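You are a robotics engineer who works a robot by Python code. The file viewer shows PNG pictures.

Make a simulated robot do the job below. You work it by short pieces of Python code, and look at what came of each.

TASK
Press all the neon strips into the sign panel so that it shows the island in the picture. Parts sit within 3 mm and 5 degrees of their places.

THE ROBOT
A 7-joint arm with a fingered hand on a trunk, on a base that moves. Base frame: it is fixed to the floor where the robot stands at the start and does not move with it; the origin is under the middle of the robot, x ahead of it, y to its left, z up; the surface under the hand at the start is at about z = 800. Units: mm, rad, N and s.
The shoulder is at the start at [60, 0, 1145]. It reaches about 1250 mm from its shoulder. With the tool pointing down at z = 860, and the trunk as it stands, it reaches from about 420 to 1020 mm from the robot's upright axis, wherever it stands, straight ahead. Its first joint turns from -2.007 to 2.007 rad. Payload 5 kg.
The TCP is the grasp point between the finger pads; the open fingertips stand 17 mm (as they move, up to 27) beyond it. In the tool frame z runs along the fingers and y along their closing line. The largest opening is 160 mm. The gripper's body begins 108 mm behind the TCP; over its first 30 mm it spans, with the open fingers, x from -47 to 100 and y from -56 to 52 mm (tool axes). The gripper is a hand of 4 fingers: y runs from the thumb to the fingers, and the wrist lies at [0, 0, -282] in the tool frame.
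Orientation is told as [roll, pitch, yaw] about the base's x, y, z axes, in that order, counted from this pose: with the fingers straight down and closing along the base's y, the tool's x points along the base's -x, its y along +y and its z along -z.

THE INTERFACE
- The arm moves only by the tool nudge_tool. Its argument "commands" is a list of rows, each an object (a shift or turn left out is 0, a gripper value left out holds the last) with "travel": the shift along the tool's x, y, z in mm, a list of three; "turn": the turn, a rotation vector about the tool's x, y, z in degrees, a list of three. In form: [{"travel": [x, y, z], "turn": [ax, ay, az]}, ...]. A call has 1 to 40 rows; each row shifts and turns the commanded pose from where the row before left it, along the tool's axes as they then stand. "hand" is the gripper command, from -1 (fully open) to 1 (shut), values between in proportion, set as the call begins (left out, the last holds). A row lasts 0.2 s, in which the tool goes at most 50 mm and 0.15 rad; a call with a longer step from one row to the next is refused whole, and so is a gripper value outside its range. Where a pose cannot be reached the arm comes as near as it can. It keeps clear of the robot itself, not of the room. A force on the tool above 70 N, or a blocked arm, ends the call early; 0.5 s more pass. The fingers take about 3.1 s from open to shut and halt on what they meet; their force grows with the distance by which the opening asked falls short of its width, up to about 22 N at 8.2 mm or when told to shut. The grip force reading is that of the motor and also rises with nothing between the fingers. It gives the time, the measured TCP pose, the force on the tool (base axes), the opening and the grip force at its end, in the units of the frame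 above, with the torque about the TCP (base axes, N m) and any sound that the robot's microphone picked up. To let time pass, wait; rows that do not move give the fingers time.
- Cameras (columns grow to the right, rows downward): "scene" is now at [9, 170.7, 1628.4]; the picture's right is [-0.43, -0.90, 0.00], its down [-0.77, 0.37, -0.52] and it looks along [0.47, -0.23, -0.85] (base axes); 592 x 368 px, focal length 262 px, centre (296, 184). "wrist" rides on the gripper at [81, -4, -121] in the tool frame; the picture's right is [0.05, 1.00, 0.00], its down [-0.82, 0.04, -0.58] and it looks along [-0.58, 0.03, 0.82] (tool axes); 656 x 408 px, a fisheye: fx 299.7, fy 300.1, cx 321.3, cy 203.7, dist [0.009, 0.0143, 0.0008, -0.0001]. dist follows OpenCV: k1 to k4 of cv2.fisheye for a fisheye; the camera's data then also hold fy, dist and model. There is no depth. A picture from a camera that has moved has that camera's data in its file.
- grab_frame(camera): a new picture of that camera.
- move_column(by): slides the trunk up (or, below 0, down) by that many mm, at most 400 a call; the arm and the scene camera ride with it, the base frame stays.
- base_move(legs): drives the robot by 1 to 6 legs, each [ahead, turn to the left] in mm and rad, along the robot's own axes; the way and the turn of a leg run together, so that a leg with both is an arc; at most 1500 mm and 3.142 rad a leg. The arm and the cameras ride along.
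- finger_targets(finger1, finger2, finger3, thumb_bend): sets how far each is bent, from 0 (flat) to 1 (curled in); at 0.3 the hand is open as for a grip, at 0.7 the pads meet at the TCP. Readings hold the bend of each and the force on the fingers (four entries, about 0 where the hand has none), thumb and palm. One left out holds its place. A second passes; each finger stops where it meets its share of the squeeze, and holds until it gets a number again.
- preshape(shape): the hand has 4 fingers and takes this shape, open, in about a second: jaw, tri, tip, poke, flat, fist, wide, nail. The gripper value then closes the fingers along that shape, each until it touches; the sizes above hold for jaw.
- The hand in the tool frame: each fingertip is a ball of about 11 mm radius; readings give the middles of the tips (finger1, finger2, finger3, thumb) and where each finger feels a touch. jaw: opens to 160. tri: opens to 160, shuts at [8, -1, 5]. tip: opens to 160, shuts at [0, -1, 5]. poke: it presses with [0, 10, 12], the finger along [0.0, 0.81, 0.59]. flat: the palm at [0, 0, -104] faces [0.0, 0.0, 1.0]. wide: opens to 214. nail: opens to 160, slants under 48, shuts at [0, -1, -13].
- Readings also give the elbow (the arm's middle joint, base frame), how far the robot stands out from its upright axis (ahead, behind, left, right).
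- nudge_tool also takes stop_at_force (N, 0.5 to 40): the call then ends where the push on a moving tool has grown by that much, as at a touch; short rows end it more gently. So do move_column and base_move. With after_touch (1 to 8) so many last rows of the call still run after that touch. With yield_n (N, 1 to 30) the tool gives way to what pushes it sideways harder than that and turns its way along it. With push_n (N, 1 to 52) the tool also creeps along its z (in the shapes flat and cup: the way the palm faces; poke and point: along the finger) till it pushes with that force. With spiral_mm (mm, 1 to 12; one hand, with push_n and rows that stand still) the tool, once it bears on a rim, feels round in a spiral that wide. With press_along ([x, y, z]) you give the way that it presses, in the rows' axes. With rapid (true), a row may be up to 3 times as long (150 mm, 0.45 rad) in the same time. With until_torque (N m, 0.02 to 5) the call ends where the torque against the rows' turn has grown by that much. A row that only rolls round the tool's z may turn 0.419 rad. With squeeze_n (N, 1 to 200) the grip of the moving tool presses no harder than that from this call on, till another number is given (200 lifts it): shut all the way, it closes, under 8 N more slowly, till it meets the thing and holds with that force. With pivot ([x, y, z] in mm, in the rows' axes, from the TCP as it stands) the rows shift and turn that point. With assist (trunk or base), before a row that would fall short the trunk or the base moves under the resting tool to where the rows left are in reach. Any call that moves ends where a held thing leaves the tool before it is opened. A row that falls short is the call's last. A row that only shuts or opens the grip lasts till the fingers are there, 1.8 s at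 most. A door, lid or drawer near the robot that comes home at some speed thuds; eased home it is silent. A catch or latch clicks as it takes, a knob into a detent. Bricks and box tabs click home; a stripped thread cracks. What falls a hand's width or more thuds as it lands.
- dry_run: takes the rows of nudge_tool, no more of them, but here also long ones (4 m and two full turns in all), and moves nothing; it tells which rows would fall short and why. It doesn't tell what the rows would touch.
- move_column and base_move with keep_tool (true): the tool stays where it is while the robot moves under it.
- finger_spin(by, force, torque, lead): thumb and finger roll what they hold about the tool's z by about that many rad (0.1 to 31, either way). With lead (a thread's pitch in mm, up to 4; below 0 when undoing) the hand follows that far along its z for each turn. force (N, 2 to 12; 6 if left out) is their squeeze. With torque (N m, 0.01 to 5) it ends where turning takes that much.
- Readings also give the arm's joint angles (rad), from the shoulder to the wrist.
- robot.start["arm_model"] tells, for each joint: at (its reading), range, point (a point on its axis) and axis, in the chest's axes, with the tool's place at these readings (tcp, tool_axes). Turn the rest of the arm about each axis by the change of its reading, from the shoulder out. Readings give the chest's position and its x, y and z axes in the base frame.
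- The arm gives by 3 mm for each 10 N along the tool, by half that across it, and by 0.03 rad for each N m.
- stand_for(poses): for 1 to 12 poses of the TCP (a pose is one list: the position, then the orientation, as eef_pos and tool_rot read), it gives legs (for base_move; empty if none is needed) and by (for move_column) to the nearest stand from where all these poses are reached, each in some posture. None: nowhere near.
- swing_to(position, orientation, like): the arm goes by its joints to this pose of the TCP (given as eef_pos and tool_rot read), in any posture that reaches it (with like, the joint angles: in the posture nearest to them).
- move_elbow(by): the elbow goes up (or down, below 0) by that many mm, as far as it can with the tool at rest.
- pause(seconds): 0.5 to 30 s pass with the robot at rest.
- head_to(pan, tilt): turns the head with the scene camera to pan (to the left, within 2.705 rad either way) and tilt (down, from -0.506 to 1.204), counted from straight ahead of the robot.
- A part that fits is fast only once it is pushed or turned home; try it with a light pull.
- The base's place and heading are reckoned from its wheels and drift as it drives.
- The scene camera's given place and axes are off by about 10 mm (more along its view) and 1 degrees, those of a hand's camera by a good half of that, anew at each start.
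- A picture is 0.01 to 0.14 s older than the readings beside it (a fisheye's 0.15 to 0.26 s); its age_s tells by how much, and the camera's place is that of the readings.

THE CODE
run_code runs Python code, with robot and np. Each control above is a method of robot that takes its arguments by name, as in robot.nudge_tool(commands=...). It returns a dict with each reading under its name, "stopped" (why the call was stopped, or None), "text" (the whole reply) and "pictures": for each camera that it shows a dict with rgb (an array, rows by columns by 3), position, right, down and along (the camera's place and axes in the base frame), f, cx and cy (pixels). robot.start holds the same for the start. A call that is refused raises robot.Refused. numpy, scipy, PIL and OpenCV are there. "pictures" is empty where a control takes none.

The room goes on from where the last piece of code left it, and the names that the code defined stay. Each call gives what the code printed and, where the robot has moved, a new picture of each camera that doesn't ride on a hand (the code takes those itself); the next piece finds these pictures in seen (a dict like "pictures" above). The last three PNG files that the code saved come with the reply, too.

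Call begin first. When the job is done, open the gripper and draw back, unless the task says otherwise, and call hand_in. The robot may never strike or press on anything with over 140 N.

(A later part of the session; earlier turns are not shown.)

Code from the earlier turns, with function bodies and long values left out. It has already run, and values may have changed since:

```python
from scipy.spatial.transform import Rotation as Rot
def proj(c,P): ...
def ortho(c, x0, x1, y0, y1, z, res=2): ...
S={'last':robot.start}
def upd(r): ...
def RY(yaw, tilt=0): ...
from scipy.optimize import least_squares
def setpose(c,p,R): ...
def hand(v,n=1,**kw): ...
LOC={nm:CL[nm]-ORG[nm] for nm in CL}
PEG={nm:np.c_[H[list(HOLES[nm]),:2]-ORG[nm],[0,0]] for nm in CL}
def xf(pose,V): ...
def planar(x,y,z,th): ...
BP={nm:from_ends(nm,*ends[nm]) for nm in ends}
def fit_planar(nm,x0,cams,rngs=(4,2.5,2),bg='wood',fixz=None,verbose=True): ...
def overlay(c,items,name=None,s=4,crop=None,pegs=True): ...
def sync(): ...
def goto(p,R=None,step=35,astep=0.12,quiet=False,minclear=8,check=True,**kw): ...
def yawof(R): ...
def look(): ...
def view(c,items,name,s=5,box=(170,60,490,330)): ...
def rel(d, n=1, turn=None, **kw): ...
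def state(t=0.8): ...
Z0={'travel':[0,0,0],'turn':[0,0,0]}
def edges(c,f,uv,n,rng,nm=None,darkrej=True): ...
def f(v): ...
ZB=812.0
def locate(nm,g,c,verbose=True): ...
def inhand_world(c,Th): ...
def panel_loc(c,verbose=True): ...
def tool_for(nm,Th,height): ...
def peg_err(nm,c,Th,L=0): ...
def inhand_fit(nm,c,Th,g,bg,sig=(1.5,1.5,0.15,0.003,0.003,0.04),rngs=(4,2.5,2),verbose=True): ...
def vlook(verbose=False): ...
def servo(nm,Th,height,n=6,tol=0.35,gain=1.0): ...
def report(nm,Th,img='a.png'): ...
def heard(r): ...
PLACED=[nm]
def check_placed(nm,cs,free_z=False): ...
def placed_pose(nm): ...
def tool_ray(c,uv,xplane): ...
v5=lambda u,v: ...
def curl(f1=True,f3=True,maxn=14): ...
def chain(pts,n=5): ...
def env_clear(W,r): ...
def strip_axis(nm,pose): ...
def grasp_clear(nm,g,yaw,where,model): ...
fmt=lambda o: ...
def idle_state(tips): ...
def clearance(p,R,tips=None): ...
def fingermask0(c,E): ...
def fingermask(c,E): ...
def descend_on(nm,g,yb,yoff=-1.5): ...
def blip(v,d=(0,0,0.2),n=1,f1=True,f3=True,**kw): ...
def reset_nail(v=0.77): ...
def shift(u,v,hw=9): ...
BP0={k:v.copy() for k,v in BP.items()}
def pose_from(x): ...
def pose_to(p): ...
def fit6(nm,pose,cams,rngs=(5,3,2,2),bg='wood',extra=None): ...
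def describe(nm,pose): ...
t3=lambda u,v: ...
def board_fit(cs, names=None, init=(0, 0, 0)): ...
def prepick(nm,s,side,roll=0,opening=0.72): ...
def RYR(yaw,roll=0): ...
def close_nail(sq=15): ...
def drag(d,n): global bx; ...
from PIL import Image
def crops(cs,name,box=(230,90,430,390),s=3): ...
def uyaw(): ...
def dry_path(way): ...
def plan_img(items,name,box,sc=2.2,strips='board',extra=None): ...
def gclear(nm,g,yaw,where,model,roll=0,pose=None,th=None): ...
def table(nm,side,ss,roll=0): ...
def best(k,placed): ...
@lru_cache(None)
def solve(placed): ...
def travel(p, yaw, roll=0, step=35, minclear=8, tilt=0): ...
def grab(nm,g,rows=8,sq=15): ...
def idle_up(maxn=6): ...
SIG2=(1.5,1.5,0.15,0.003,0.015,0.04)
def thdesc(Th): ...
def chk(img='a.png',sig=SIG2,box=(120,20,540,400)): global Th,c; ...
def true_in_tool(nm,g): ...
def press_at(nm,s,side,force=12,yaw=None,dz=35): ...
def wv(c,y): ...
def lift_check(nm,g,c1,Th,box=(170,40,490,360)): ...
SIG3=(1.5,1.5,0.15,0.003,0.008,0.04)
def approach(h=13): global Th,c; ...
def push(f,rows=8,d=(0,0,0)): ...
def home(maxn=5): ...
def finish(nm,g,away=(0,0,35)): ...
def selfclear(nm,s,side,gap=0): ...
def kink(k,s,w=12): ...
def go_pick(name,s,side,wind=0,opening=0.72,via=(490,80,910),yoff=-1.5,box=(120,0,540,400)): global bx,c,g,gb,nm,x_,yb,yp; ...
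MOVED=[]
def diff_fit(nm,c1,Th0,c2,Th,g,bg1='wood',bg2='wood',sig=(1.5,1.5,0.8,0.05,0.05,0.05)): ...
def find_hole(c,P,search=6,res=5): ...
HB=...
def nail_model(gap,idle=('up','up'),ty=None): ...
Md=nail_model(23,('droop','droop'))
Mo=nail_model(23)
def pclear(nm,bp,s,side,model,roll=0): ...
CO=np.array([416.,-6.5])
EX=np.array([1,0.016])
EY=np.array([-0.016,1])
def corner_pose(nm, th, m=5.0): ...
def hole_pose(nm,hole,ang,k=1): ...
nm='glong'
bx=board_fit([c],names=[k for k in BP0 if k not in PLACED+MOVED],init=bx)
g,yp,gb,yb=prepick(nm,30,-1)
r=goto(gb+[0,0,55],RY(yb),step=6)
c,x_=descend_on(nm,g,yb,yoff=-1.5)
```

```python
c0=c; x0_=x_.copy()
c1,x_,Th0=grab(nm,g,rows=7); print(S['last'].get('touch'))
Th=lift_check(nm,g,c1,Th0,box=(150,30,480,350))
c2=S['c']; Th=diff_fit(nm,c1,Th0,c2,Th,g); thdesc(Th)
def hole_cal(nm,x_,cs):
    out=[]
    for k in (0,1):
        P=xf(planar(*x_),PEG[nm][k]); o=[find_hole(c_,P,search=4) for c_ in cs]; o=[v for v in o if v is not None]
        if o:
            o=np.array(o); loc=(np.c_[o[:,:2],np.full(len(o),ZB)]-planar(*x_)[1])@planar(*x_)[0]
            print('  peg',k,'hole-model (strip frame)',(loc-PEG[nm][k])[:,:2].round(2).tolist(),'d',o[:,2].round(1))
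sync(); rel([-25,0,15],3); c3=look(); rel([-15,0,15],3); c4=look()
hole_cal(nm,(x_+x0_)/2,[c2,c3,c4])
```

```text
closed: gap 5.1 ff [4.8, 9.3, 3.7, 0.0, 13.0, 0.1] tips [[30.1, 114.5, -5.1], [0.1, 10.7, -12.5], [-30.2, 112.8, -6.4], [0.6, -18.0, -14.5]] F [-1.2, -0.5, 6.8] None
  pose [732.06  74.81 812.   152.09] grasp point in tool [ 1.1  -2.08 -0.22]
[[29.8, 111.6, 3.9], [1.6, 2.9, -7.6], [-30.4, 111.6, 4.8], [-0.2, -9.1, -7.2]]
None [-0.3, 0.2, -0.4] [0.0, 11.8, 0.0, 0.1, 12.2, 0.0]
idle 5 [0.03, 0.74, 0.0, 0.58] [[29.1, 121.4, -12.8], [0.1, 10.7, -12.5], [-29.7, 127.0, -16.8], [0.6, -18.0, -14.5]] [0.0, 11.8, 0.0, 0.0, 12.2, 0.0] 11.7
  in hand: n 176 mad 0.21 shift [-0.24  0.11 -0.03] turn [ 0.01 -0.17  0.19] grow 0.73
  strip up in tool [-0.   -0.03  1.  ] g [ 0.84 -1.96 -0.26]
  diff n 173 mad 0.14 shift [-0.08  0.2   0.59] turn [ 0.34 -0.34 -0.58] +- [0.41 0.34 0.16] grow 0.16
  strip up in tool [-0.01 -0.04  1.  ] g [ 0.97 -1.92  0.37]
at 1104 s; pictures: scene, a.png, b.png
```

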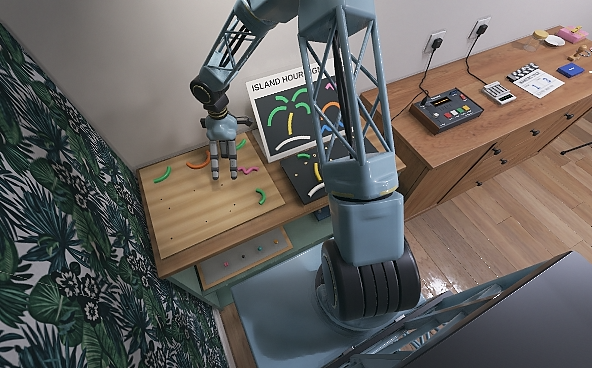

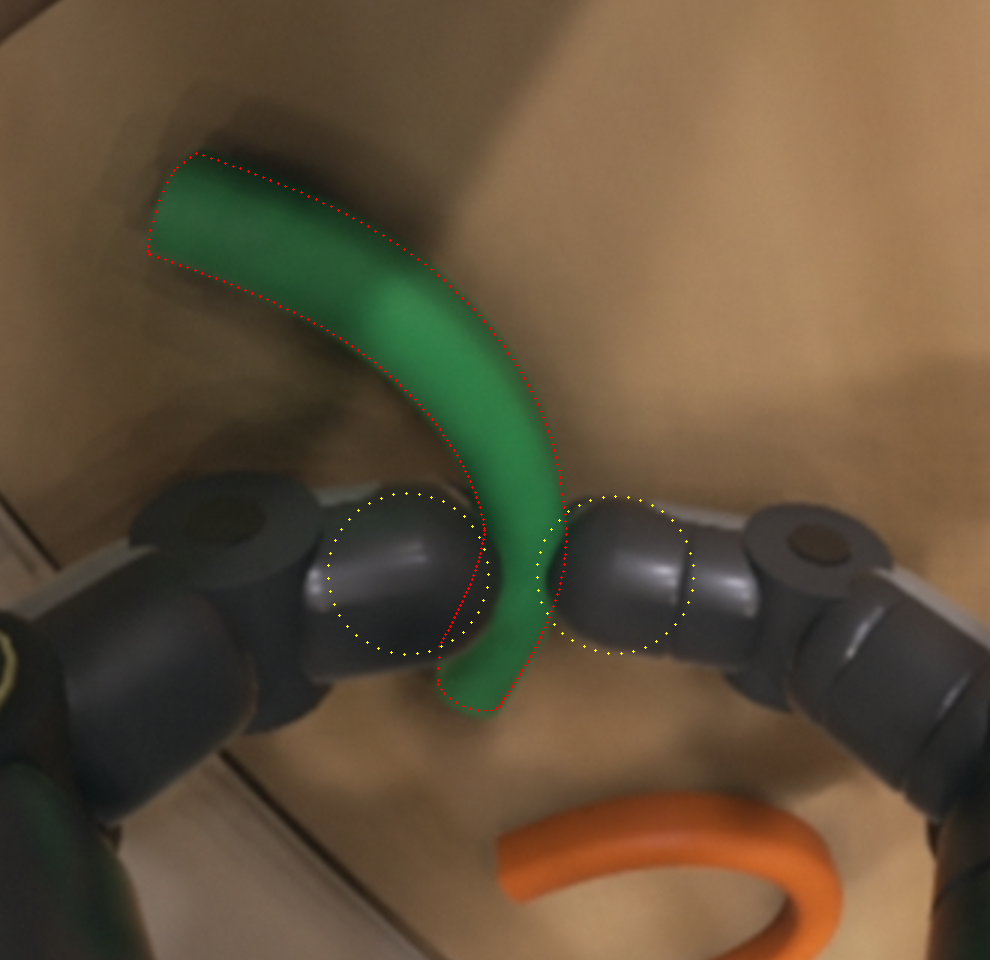

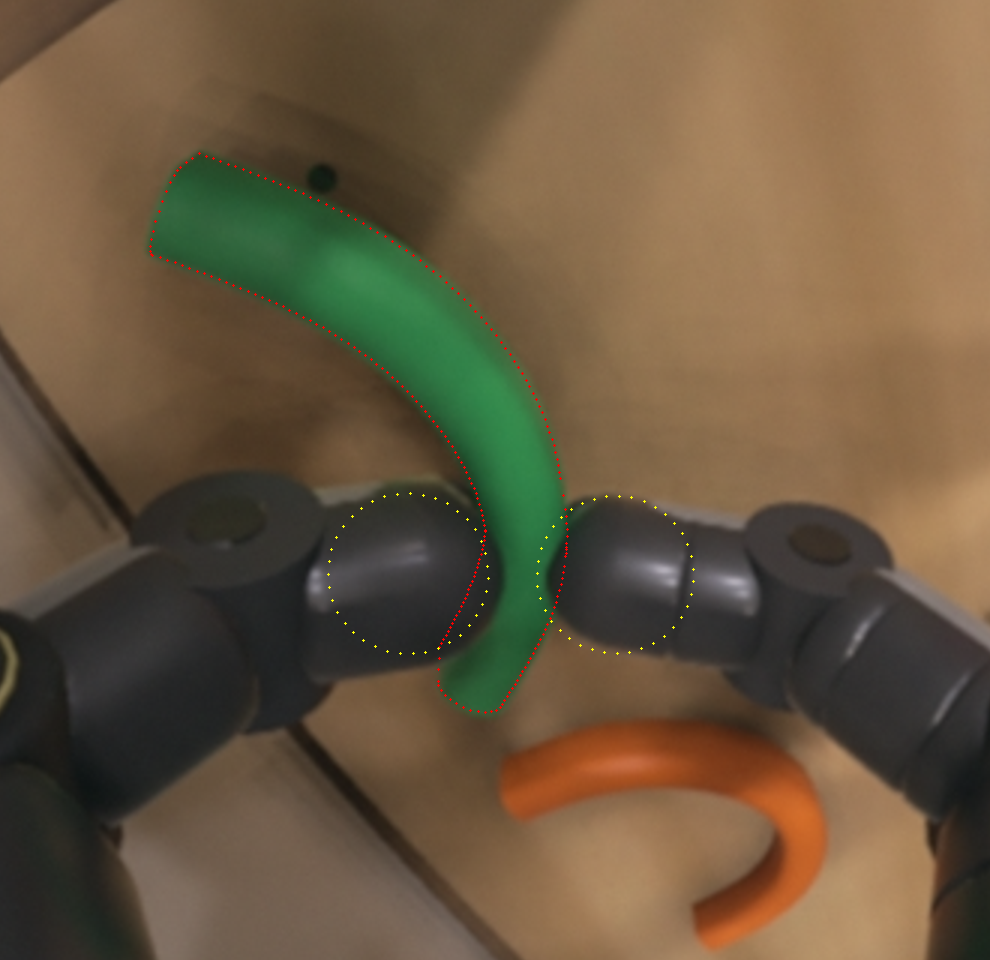

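```python
xg=(x_+x0_)/2
ims=[]
for c_ in (c2,c3,c4):
    for k in (0,1):
        P=xf(planar(*xg),PEG[nm][k]); ims.append(ortho(c_,P[0]-8,P[0]+8,P[1]-8,P[1]+8,ZB,12))
I=np.hstack([np.asarray(i) for i in ims]).copy(); n_=I.shape[0]; I[n_//2,::4]=255; I[::4,n_//2::n_]=255; Image.fromarray(I).save('b.png')
sync(); rel([-20,0,40],3)
travel([500,160,905],65,step=25)
travel([480,170,905],-205,step=25)
PK=hole_pose('glong',HB['gs_small'],181); print(PK)
def tool_at(pose,Th,height=0):
    R=pose[0]@Th[0].T; return pose[1]+[0,0,height]-R@Th[1],R
p,R=tool_at(planar(*PK),Th,45); print(p,yawof(R))
goto(p,R,step=15); print(S['last']['joint angles'])
c=look(); Th=inhand_fit(nm,c,Th,g,'wood',sig=SIG3); thdesc(Th)
print({k:find_hole(c,P,search=4) for k,P in HB.items()})
view(c,[(nm,inhand_world(c,Th))],'a.png',s=2,box=(0,0,656,408))
```

```text
at [501.4, 163.9, 906.0] uyaw 64.8 q [0.204, 0.485, 0.644, 2.304, -0.613, 0.515, -1.772] None
at [480.4, 170.7, 904.8] uyaw -204.7 q [-0.867, 0.443, -0.546, 2.339, 0.513, 0.469, 1.901] None
[ 439.88  174.38  812.   -118.24]
[417.97 163.03 857.44] 153.39356082460546
t 1118.8 pos [419.9, 165.1, 856.5] rot [0.041, 0.006, 2.674] F [0.0, -0.3, -0.6] T [-0.04, 0.01, -0.02] gap 129.4 gf 12.0 stop None {}
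[-0.864, 0.49, -0.456, 2.463, 0.616, 0.316, 1.894]
  in hand: n 162 mad 0.25 shift [-0.09 -0.03 -0.1 ] turn [0.02 0.02 0.23] grow 0.81
  strip up in tool [-0.   -0.04  1.  ] g [ 0.88 -1.96  0.27]
{'gs_small': array([473.3 , 175.02,   4.49]), 'gs_big': array([490.55, 153.69,   6.16]), 'bl_small': array([471.72, 259.76,   4.23]), 'bl_big': array([462.82, 376.04,   5.51]), 'wh_big': None, 'wh_small': None, 'ye_big': None, 'ye_small': None}
at 1119 s; pictures: scene, b.png, a.png
```

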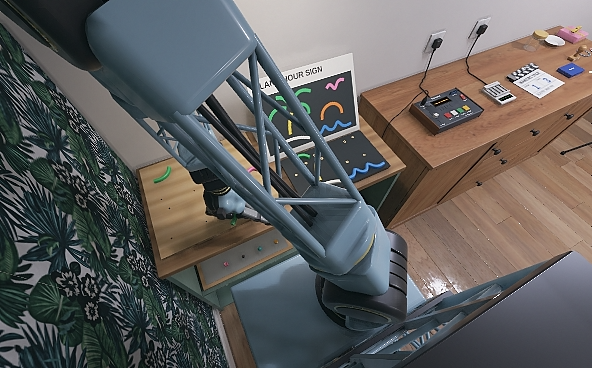

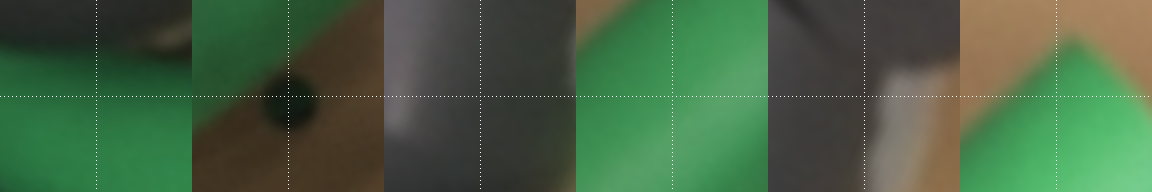

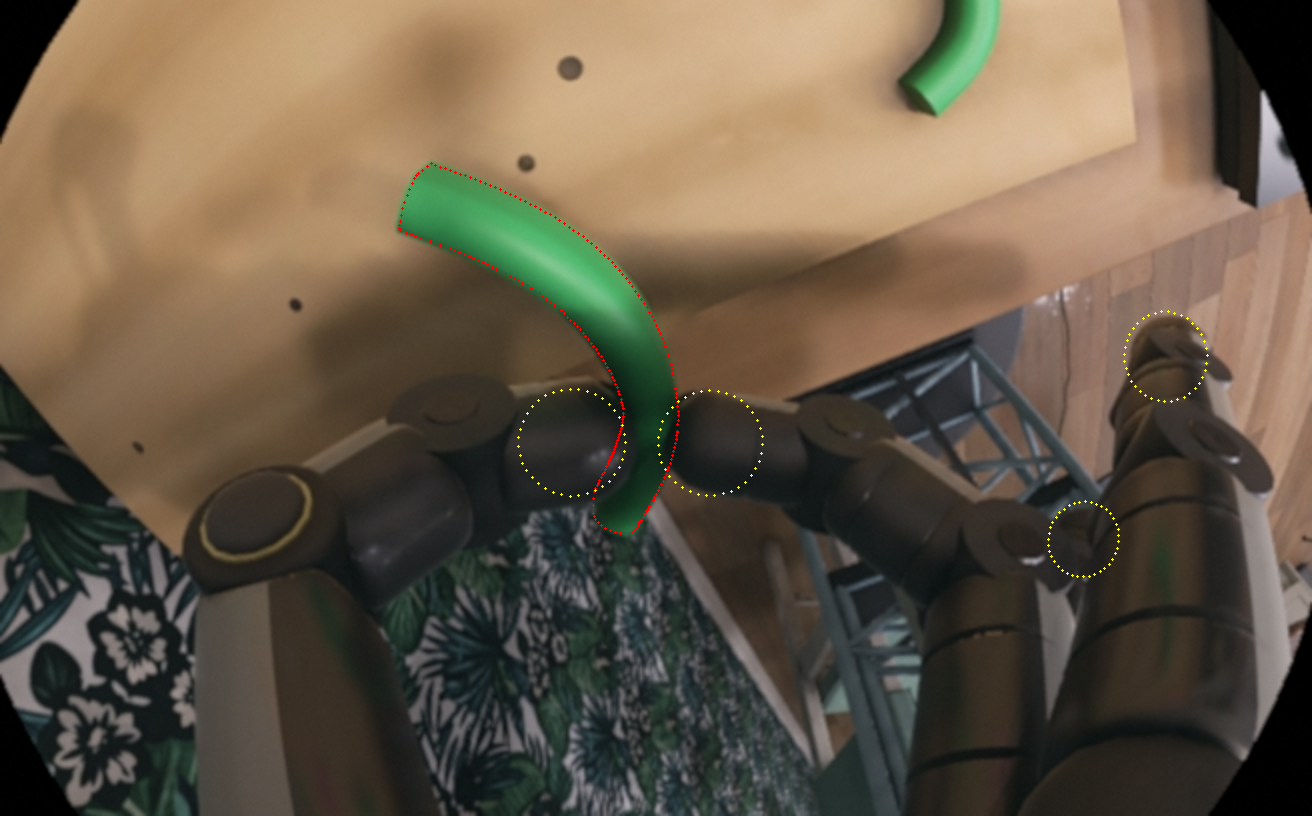

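```python
HR={k:find_hole(c,P,search=4) for k,P in HB.items()}; HR={k:np.r_[v[:2],ZB] for k,v in HR.items() if v is not None}
def board_loc(c,verbose=True):
    p0,Ra=c['p'],c['R']; P=[];uv=[];ks=[]
    for k,Q in HR.items():
        v=c['position']-Q
        if v[2]/np.linalg.norm(v)<0.5: continue
        f=find_hole(c,Q,search=3.5)
        if f is not None and 3<f[2]<7: P.append(Q); uv.append(proj(c,np.r_[f[:2],ZB])[0]); ks.append(k)
    if not P: print('no holes'); return c
    P=np.array(P); uv=np.array(uv)
    def mk(x): return setpose(c,p0+x[:3]*0.55,Rot.from_rotvec(x[3:]*0.0008).as_matrix()@Ra)
    s=least_squares(lambda x:np.r_[(proj(mk(x),P)-uv).ravel()/0.2,x],np.zeros(6),loss='soft_l1',f_scale=2.5)
    if verbose: print('  holes',ks,'rms %.2f'%(np.sqrt(np.mean(s.fun[:-6]**2))*0.2),'corr',s.x[:3]*0.55)
    return mk(s.x)
def blook(verbose=True):
    c=board_loc(look(),verbose); S['cmd']=(c['p'].copy(),c['R'].copy()); S['c']=c; return c
def pegs(c,Th,L=7.5): return xf(inhand_world(c,Th),PEG[nm]-[0,0,L])
def bservo(pose,hole,height,n=7,tol=0.3):
    p,R=tool_at(pose,Th,height)
    for i in range(n):
        c=blook(); W=pegs(c,Th); e=W[1]-hole
        print('  servo',i,'small peg tip err',e,'big tip',W[0])
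        if (np.hypot(*e[:2])<tol and abs(e[2]+7.5-height)<1.3) or i==n-1: break
        goto(p,R,quiet=True)
    return c
PK=hole_pose('glong',HR['gs_small'][:2],181)
p,R=tool_at(planar(*PK),Th,20); goto(p,R,step=10)
c=blook(); Th=inhand_fit(nm,c,Th,g,'wood',sig=SIG3); thdesc(Th)
c=bservo(planar(*PK),HR['gs_small'],11)
print(S['last']['joint angles'])
view(c,[(nm,inhand_world(c,Th))],'a.png',s=3,box=(120,0,540,400))
```

```text
t 1120.4 pos [418.8, 162.3, 832.7] rot [0.043, 0.012, 2.686] F [0.4, 0.0, -0.3] T [-0.01, -0.02, -0.03] gap 129.5 gf 11.9 stop None {}
  holes ['gs_big', 'bl_small'] rms 0.06 corr [-0.03 -1.41  0.33]
  in hand: n 164 mad 0.22 shift [-0.08 -0.07 -0.07] turn [-0.04  0.09  0.08] grow 0.96
  strip up in tool [-0.   -0.04  1.  ] g [ 0.82 -2.02  0.19]
  holes ['gs_big', 'bl_small'] rms 0.04 corr [ 0.18 -1.22  0.17]
  servo 0 small peg tip err [ 0.31 -0.6  13.44] big tip [406.99 173.06 825.2 ]
  holes ['gs_big', 'bl_small'] rms 0.09 corr [ 0.53 -1.02  0.51]
  servo 1 small peg tip err [0.02 0.04 2.69] big tip [406.69 174.21 814.7 ]
[-0.738, 0.557, -0.319, 2.463, 0.702, 0.225, 1.805]
at 1122 s; pictures: scene, a.png
```

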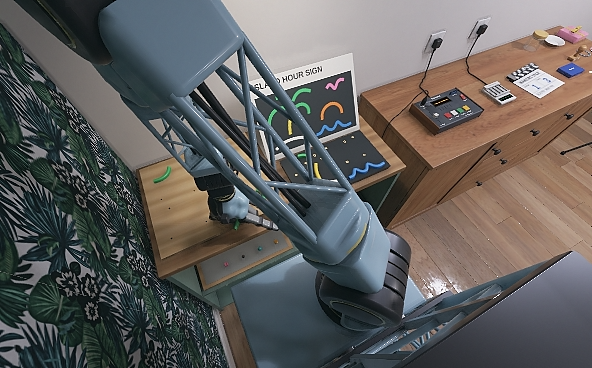

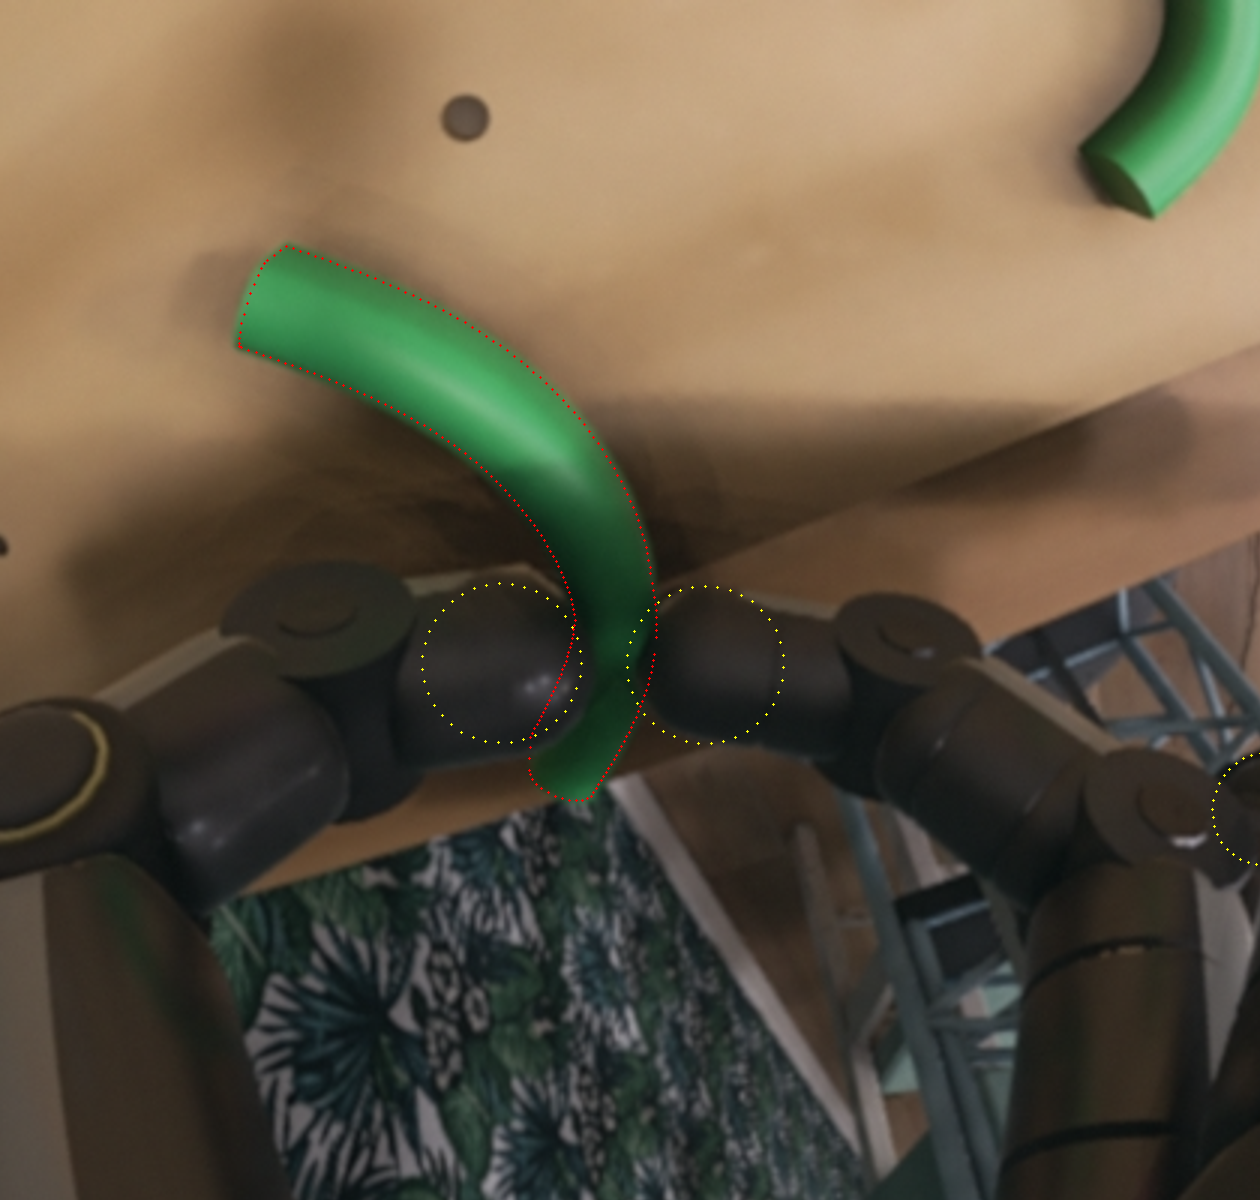

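```python
def bchk(hole,img='a.png',sig=SIG2):
    global Th,c
    c=blook(); Th=inhand_fit(nm,c,Th,g,'wood',sig=sig); thdesc(Th); W=pegs(c,Th); print('  small tip err',W[1]-hole,'big tip',W[0],'tcp',c['p'])
    if img: view(c,[(nm,inhand_world(c,Th))],img,s=3,box=(120,0,540,400))
    return W
F,h_=push(3,7); W=bchk(HR['gs_small'])
```

```text
pos [419.2, 164.2, 816.2] F [0.4, -1.2, -0.4] T [-0.03, -0.02, 0.03] gap 130.0 gf 11.9 ff [0.0, 12.1, 0.0, 0.0, 11.7, 0.1] tips [[30.1, 123.5, -13.4], [0.1, 10.7, -12.5], [-29.7, 127.0, -16.8], [-0.1, -17.6, -13.5]]
  push 3 None mean [-0.56, 0.13, 0.09] []
  holes ['gs_big', 'bl_small'] rms 0.10 corr [ 0.14 -1.61  0.31]
  in hand: n 174 mad 0.20 shift [ 0.04  0.09 -0.02] turn [-0.15  0.68 -0.29] grow 0.91
  strip up in tool [ 0.01 -0.04  1.  ] g [ 0.95 -1.91  0.18]
  small tip err [ 0.57 -0.12 -2.2 ] big tip [407.25 173.72 809.1 ] tcp [418.6  162.99 817.03]
at 1126 s; pictures: scene, a.png
```

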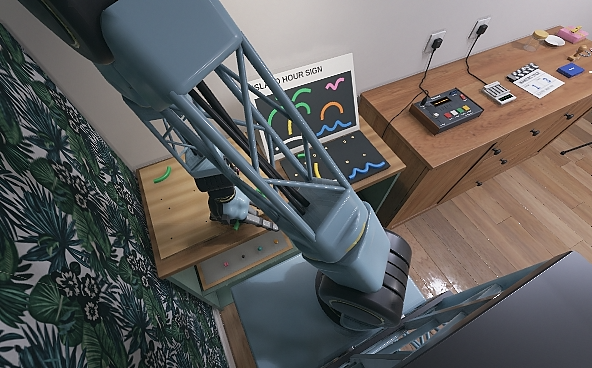

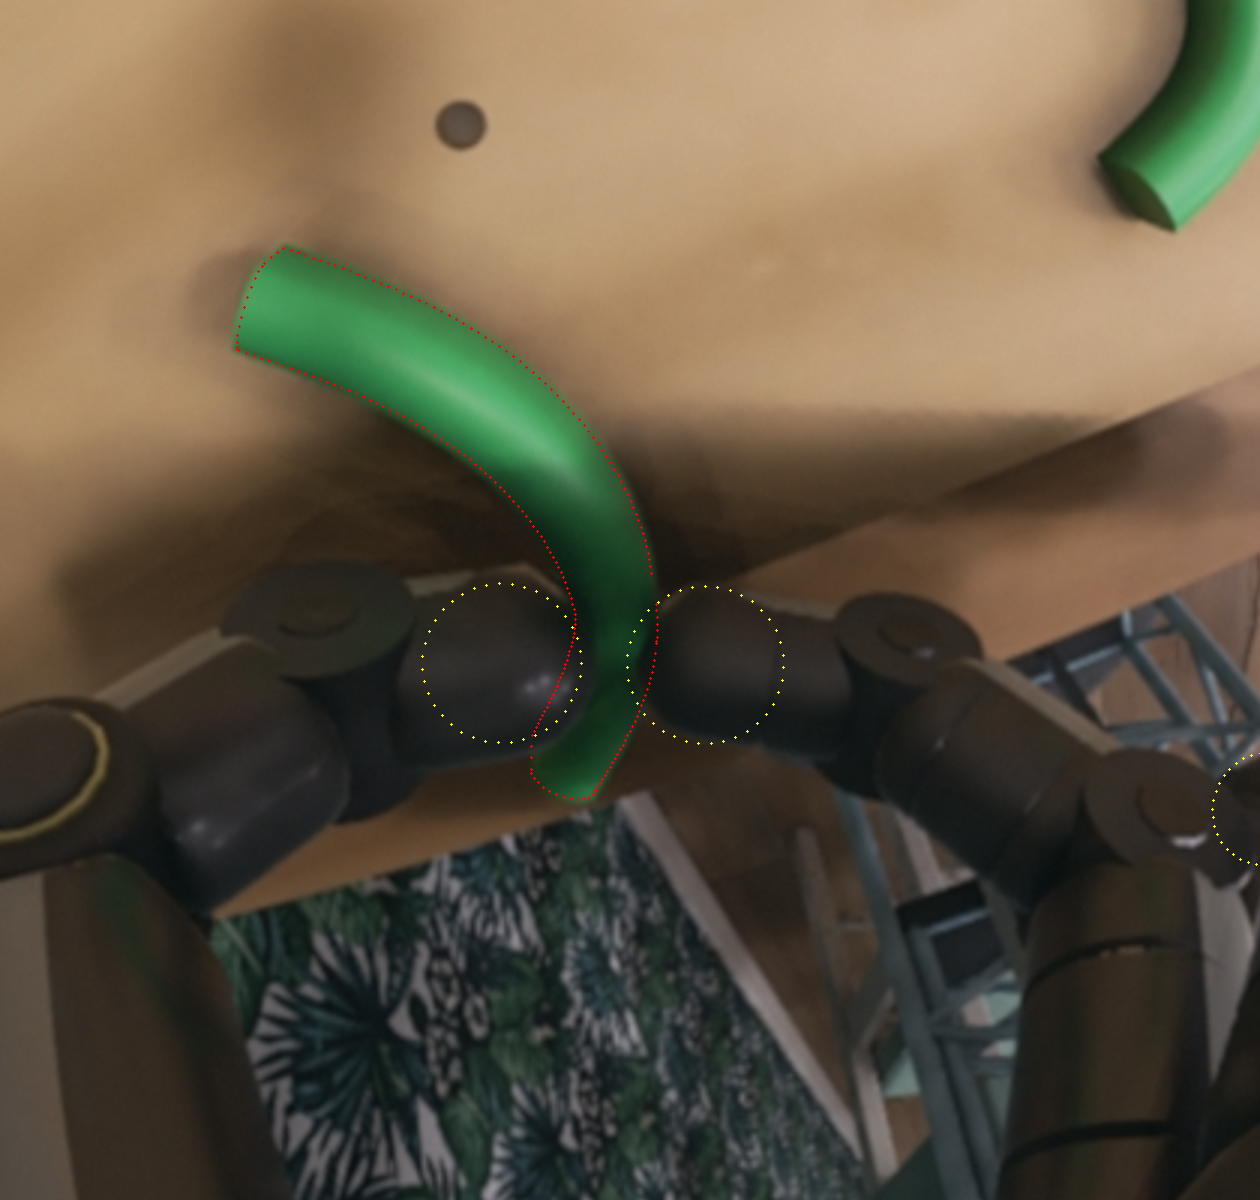

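```python
F,h_=push(3,4,(-0.8,0.1,0)); W=bchk(HR['gs_small'])
```

```text
pos [417.6, 164.0, 813.8] F [0.1, 0.2, 0.3] T [0.04, -0.02, 0.0] gap 129.9 gf 11.6 ff [0.0, 11.2, 0.0, 0.0, 11.5, 0.0] tips [[30.1, 123.5, -13.4], [0.1, 10.7, -12.5], [-29.7, 127.0, -16.8], [-0.1, -17.6, -13.5]]
  push 3 None mean [-0.15, 0.73, -0.2] []
  holes ['gs_big', 'bl_small'] rms 0.05 corr [ 0.74 -1.62  0.05]
  in hand: n 172 mad 0.23 shift [ 0.09  0.07 -0.03] turn [-0.13  0.26 -0.35] grow 0.88
  strip up in tool [ 0.01 -0.03  1.  ] g [ 1.07 -1.82  0.15]
  small tip err [ 0.01  0.05 -5.1 ] big tip [406.7  173.44 806.09] tcp [418.03 162.95 814.04]
at 1129 s; pictures: scene, a.png
```

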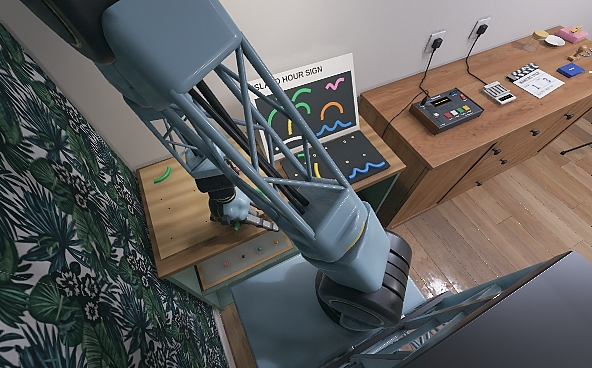

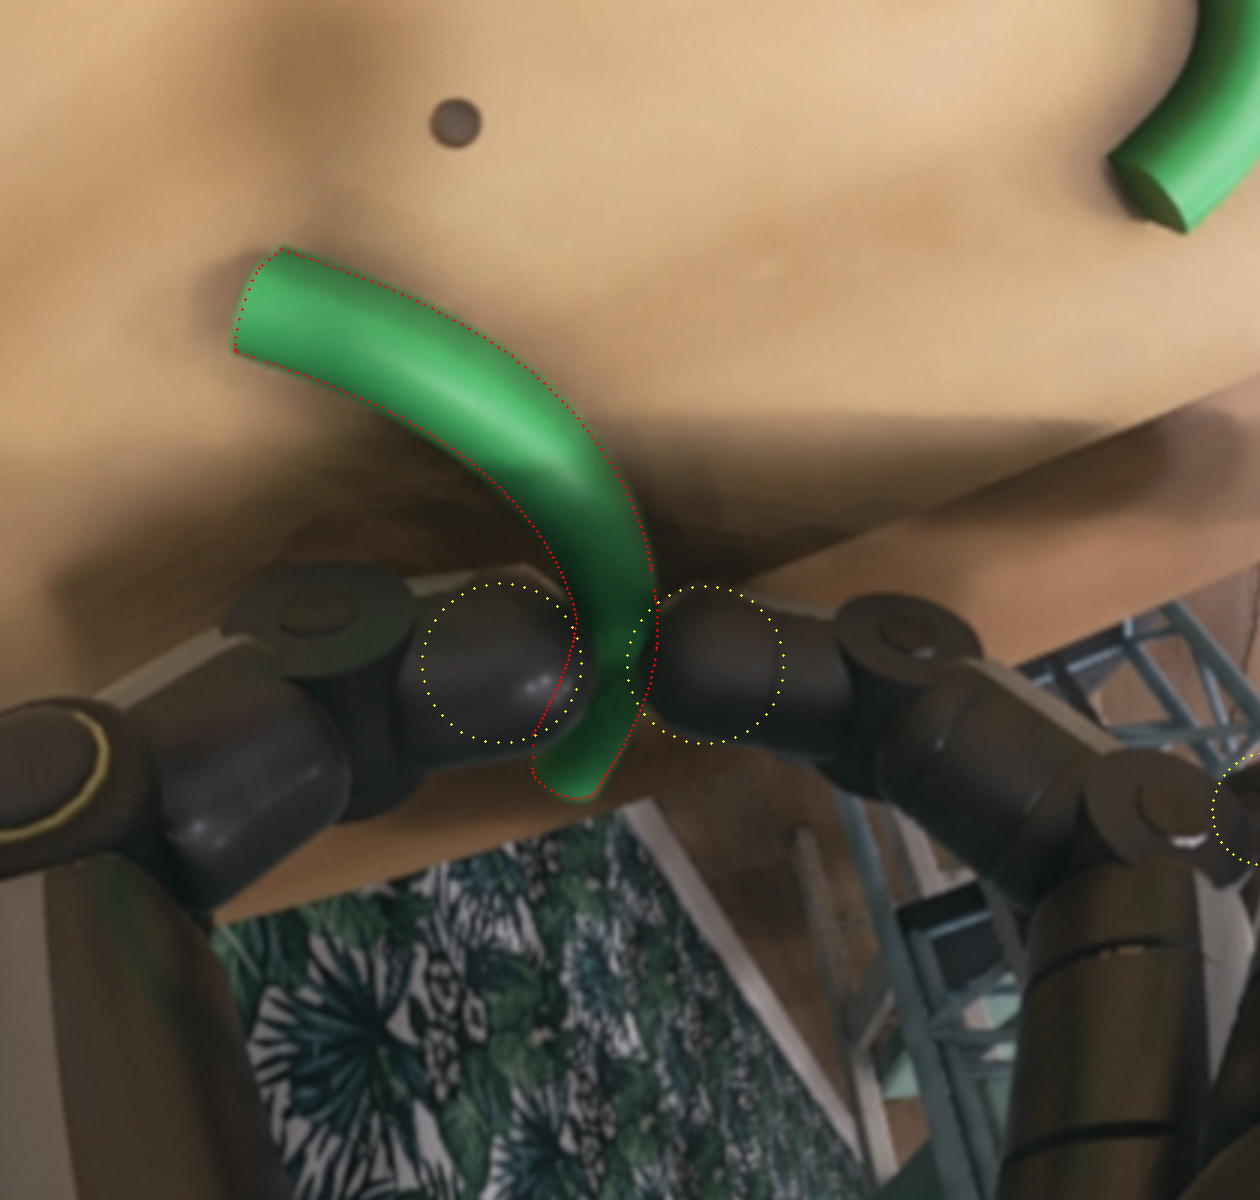

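```python
F,h_=push(2,7); W=bchk(HR['gs_small'],None)
r=hand(0.80,squeeze_n=15); r=state(0.6); r=hand(0.72); r=state(0.6)
c=blook(); x_,_=fit_planar(nm,PK,[c],fixz=ZB); view(c,[(nm,planar(*x_))],'a.png',s=3,box=(120,0,540,400))
sync(); rel([0,0,25],4); ca=blook(); rel([10,0,40],3); cb=blook()
x_,_=fit_planar(nm,x_,[c,ca,cb]); x_,_=fit_planar(nm,x_,[ca,cb],fixz=ZB)
BP[nm]=x_; MOVED.append(nm)
view(cb,[(nm,planar(*x_))],'b.png',s=3,box=(120,0,540,400))
```

```text
pos [418.0, 163.9, 812.9] F [0.5, 1.6, 1.5] T [0.05, -0.02, 0.02] gap 129.9 gf 11.5 ff [0.1, 11.3, 0.0, 0.0, 12.7, 0.0] tips [[30.1, 123.5, -13.4], [0.1, 10.7, -12.5], [-29.7, 127.0, -16.8], [-0.1, -17.6, -13.5]]
  push 2 None mean [0.22, 1.03, 2.06] []
  holes ['gs_big', 'bl_small'] rms 0.08 corr [ 0.44 -1.19 -0.  ]
  in hand: n 173 mad 0.24 shift [ 0.04  0.07 -0.07] turn [-0.09 -0.13 -0.46] grow 0.85
  strip up in tool [ 0.01 -0.03  1.  ] g [ 1.09 -1.73  0.09]
  small tip err [-0.28  0.02 -6.84] big tip [406.42 172.79 804.53] tcp [417.88 162.51 812.38]
  pos [417.4, 163.1, 812.9] F [0.9, 0.8, 0.6] T [0.01, 0.02, -0.01] gap 16.2 gf 0.1 ff [0.0, 0.0, 0.0, 0.0, 0.0, 0.0] tips [[30.9, 124.1, -13.7], [1.1, 18.1, -11.6], [-30.0, 125.5, -15.2], [0.1, -21.0, -14.1]]
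  pos [417.5, 163.1, 812.8] F [-0.5, -0.4, 0.4] T [0.0, 0.0, 0.0] gap 20.4 gf 0.0 ff [0.0, 0.0, 0.1, 0.0, 0.0, 0.1] tips [[29.6, 124.9, -15.2], [0.2, 20.7, -11.5], [-30.0, 125.5, -15.2], [0.2, -24.3, -13.6]]
  holes ['gs_big', 'bl_small'] rms 0.07 corr [ 0.68 -0.83 -0.29]
glong [ 439.71  173.57  812.   -117.67] n [211] mad 0.44
  holes ['gs_big', 'bl_small'] rms 0.04 corr [0.93 0.2  0.07]
  holes ['gs_big', 'bl_small', 'bl_big'] rms 0.12 corr [ 1.36 -1.03  0.06]
glong [ 439.87  173.33  813.39 -118.08] n [213, 220, 232] mad 0.30
glong [ 439.64  173.56  812.   -117.5 ] n [220, 230] mad 0.33
at 1139 s; pictures: scene, a.png, b.png
```

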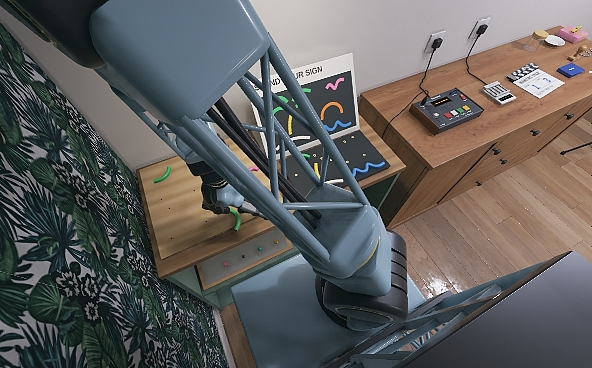

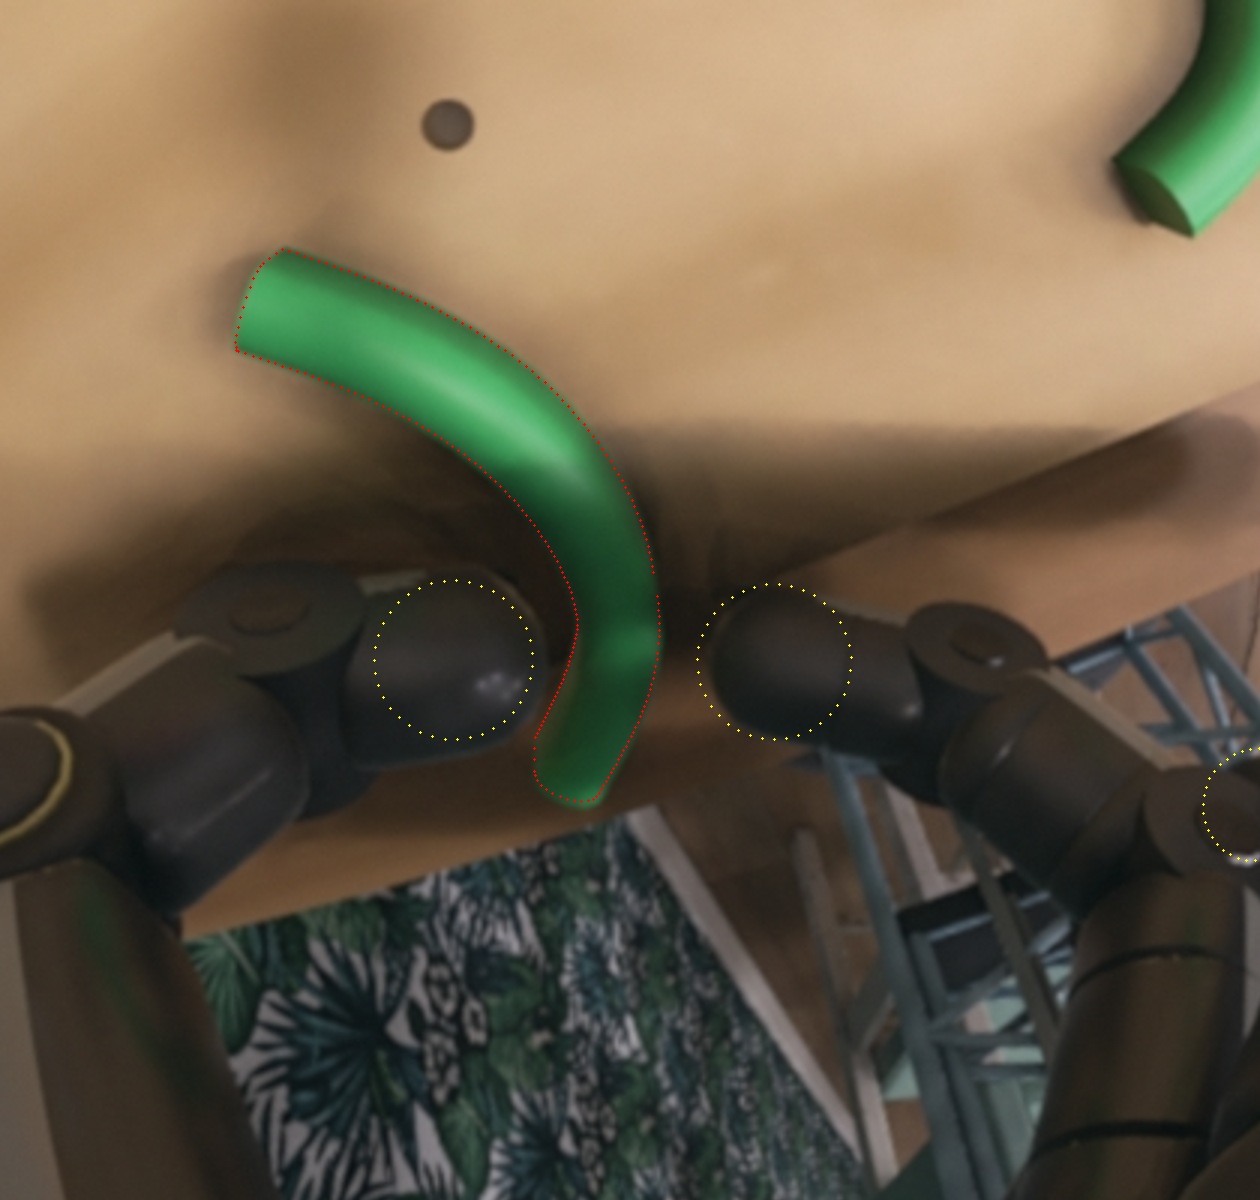

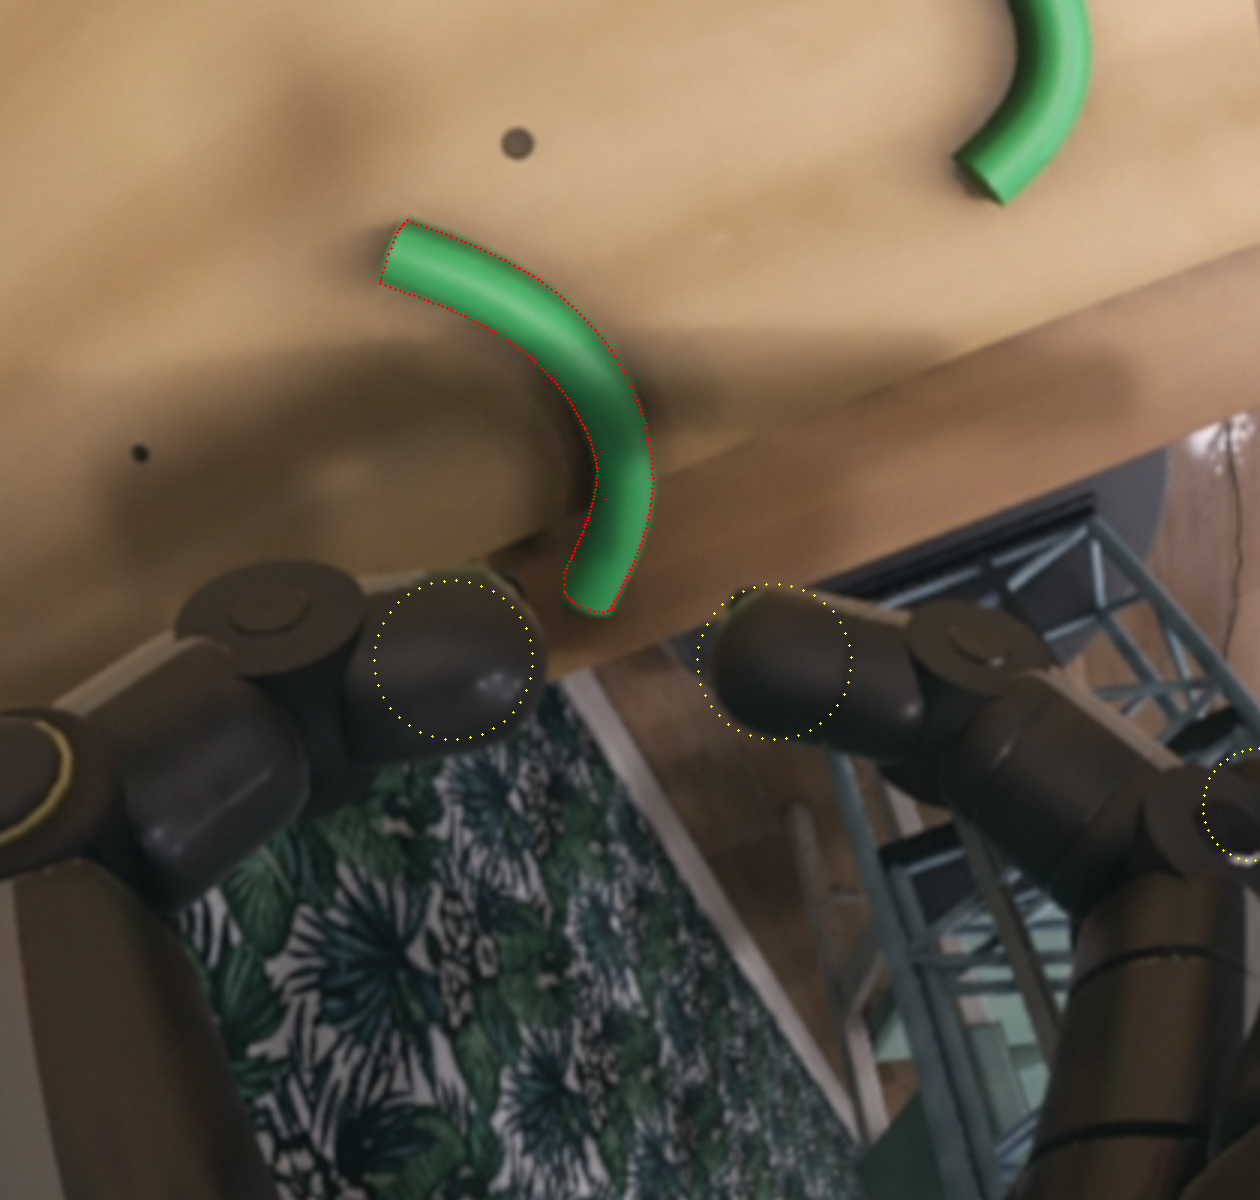

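```python
def descend2(nm,g,R,yoff=-1.5,lk=None):
    lk=lk or look
    def tgt():
        c=lk(); x_,gt=locate(nm,g,c); BP[nm]=x_
        p=xf(planar(*x_),np.r_[g,0])-R@np.array([0,yoff,0]); e=R.T@np.r_[(c['p']-p)[:2],0]; print('    lateral',e[:2],'z %.1f'%c['p'][2]); return c,x_,p,e
    for dz in (33,15):
        c,x_,p,e=tgt(); goto(p+[0,0,dz],R,quiet=True,step=12,minclear=3)
    for i in range(3):
        c,x_,p,e=tgt()
        if abs(e[1])<1.5: break
        goto(p+[0,0,15],R,quiet=True,minclear=3)
    goto(p+[0,0,2.5],R,quiet=True,step=7,minclear=3)
    for i in range(4):
        c,x_,p,e=tgt()
        if abs(e[1])<0.8 and abs(e[0])<1.5: break
        goto(p+[0,0,2],R,quiet=True,minclear=3)
    r=upd(robot.nudge_tool(commands=[Z0]*8,push_n=3)); r=state(0.5); print(r.get('touch'))
    c,x_,p,e=tgt(); return c,x_
g,yp,gb,yb=prepick(nm,48,1)
for ro in (-2,-3,-4): print(ro,fmt(gclear(nm,g,yp,'panel',Mo,ro)))
sync(); travel([470,170,900],-200); travel([470,170,900],yb)
reset_nail(0.72)
travel(gb+[0,0,60],yb,roll=-3)
c,x_=descend2(nm,g,RYR(yb,-3))
view(c,[(nm,planar(*x_))],'a.png',s=3,box=(120,0,540,400))
```

```text
glong grasp [437.22 160.   812.  ] yawp 118.8 yawb 1.3 pick {} place {'white': -3}
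-2 {'white': 0}
-3 {'white': 1}
-4 {'white': 3}
at [472.9, 170.7, 901.5] uyaw -199.9 q [-0.857, 0.436, -0.525, 2.358, 0.506, 0.449, 1.829] None
at [470.7, 170.0, 902.0] uyaw 1.7 q [-0.058, 0.41, 0.379, 2.363, -0.386, 0.421, -0.838] None
at [438.0, 157.4, 870.7] uyaw 1.5 q [-0.028, 0.44, 0.368, 2.459, -0.398, 0.271, -0.85] None
  pose [ 440.05  174.19  812.   -118.43] grasp point in tool [ 1.11 -0.63 59.71]
    lateral [-1.1 -4. ] z 871.7
  pose [ 439.92  174.72  812.   -118.45] grasp point in tool [-0.2  -5.11 32.35]
    lateral [0.21 1.91] z 844.6
  pose [ 439.57  175.63  812.   -118.44] grasp point in tool [-0.53 -3.41 15.22]
    lateral [0.55 1.1 ] z 827.4
  pose [ 439.8   174.64  812.   -118.72] grasp point in tool [1.26 1.08 3.81]
    lateral [-1.26 -2.77] z 815.7
  pose [ 440.38  174.56  812.   -118.7 ] grasp point in tool [-0.72 -1.65  1.92]
    lateral [0.71 0.05] z 814.0
  pos [438.0, 161.8, 811.7] F [-0.8, -0.5, 2.8] T [-0.09, 0.01, -0.01] gap 22.3 gf 0.2 ff [0.0, 0.1, 0.1, 0.0, 2.7, 0.0] tips [[30.3, 124.1, -14.9], [0.4, 21.3, -12.4], [-30.1, 122.8, -13.0], [0.2, -24.1, -14.7]]
[None, None, None, [-0.3, -23.6, -2.6]]
  pose [ 440.27  174.48  812.   -118.64] grasp point in tool [-0.55 -1.94 -0.28]
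    lateral [0.54 0.45] z 811.8
at 1165 s; pictures: scene, a.png
```

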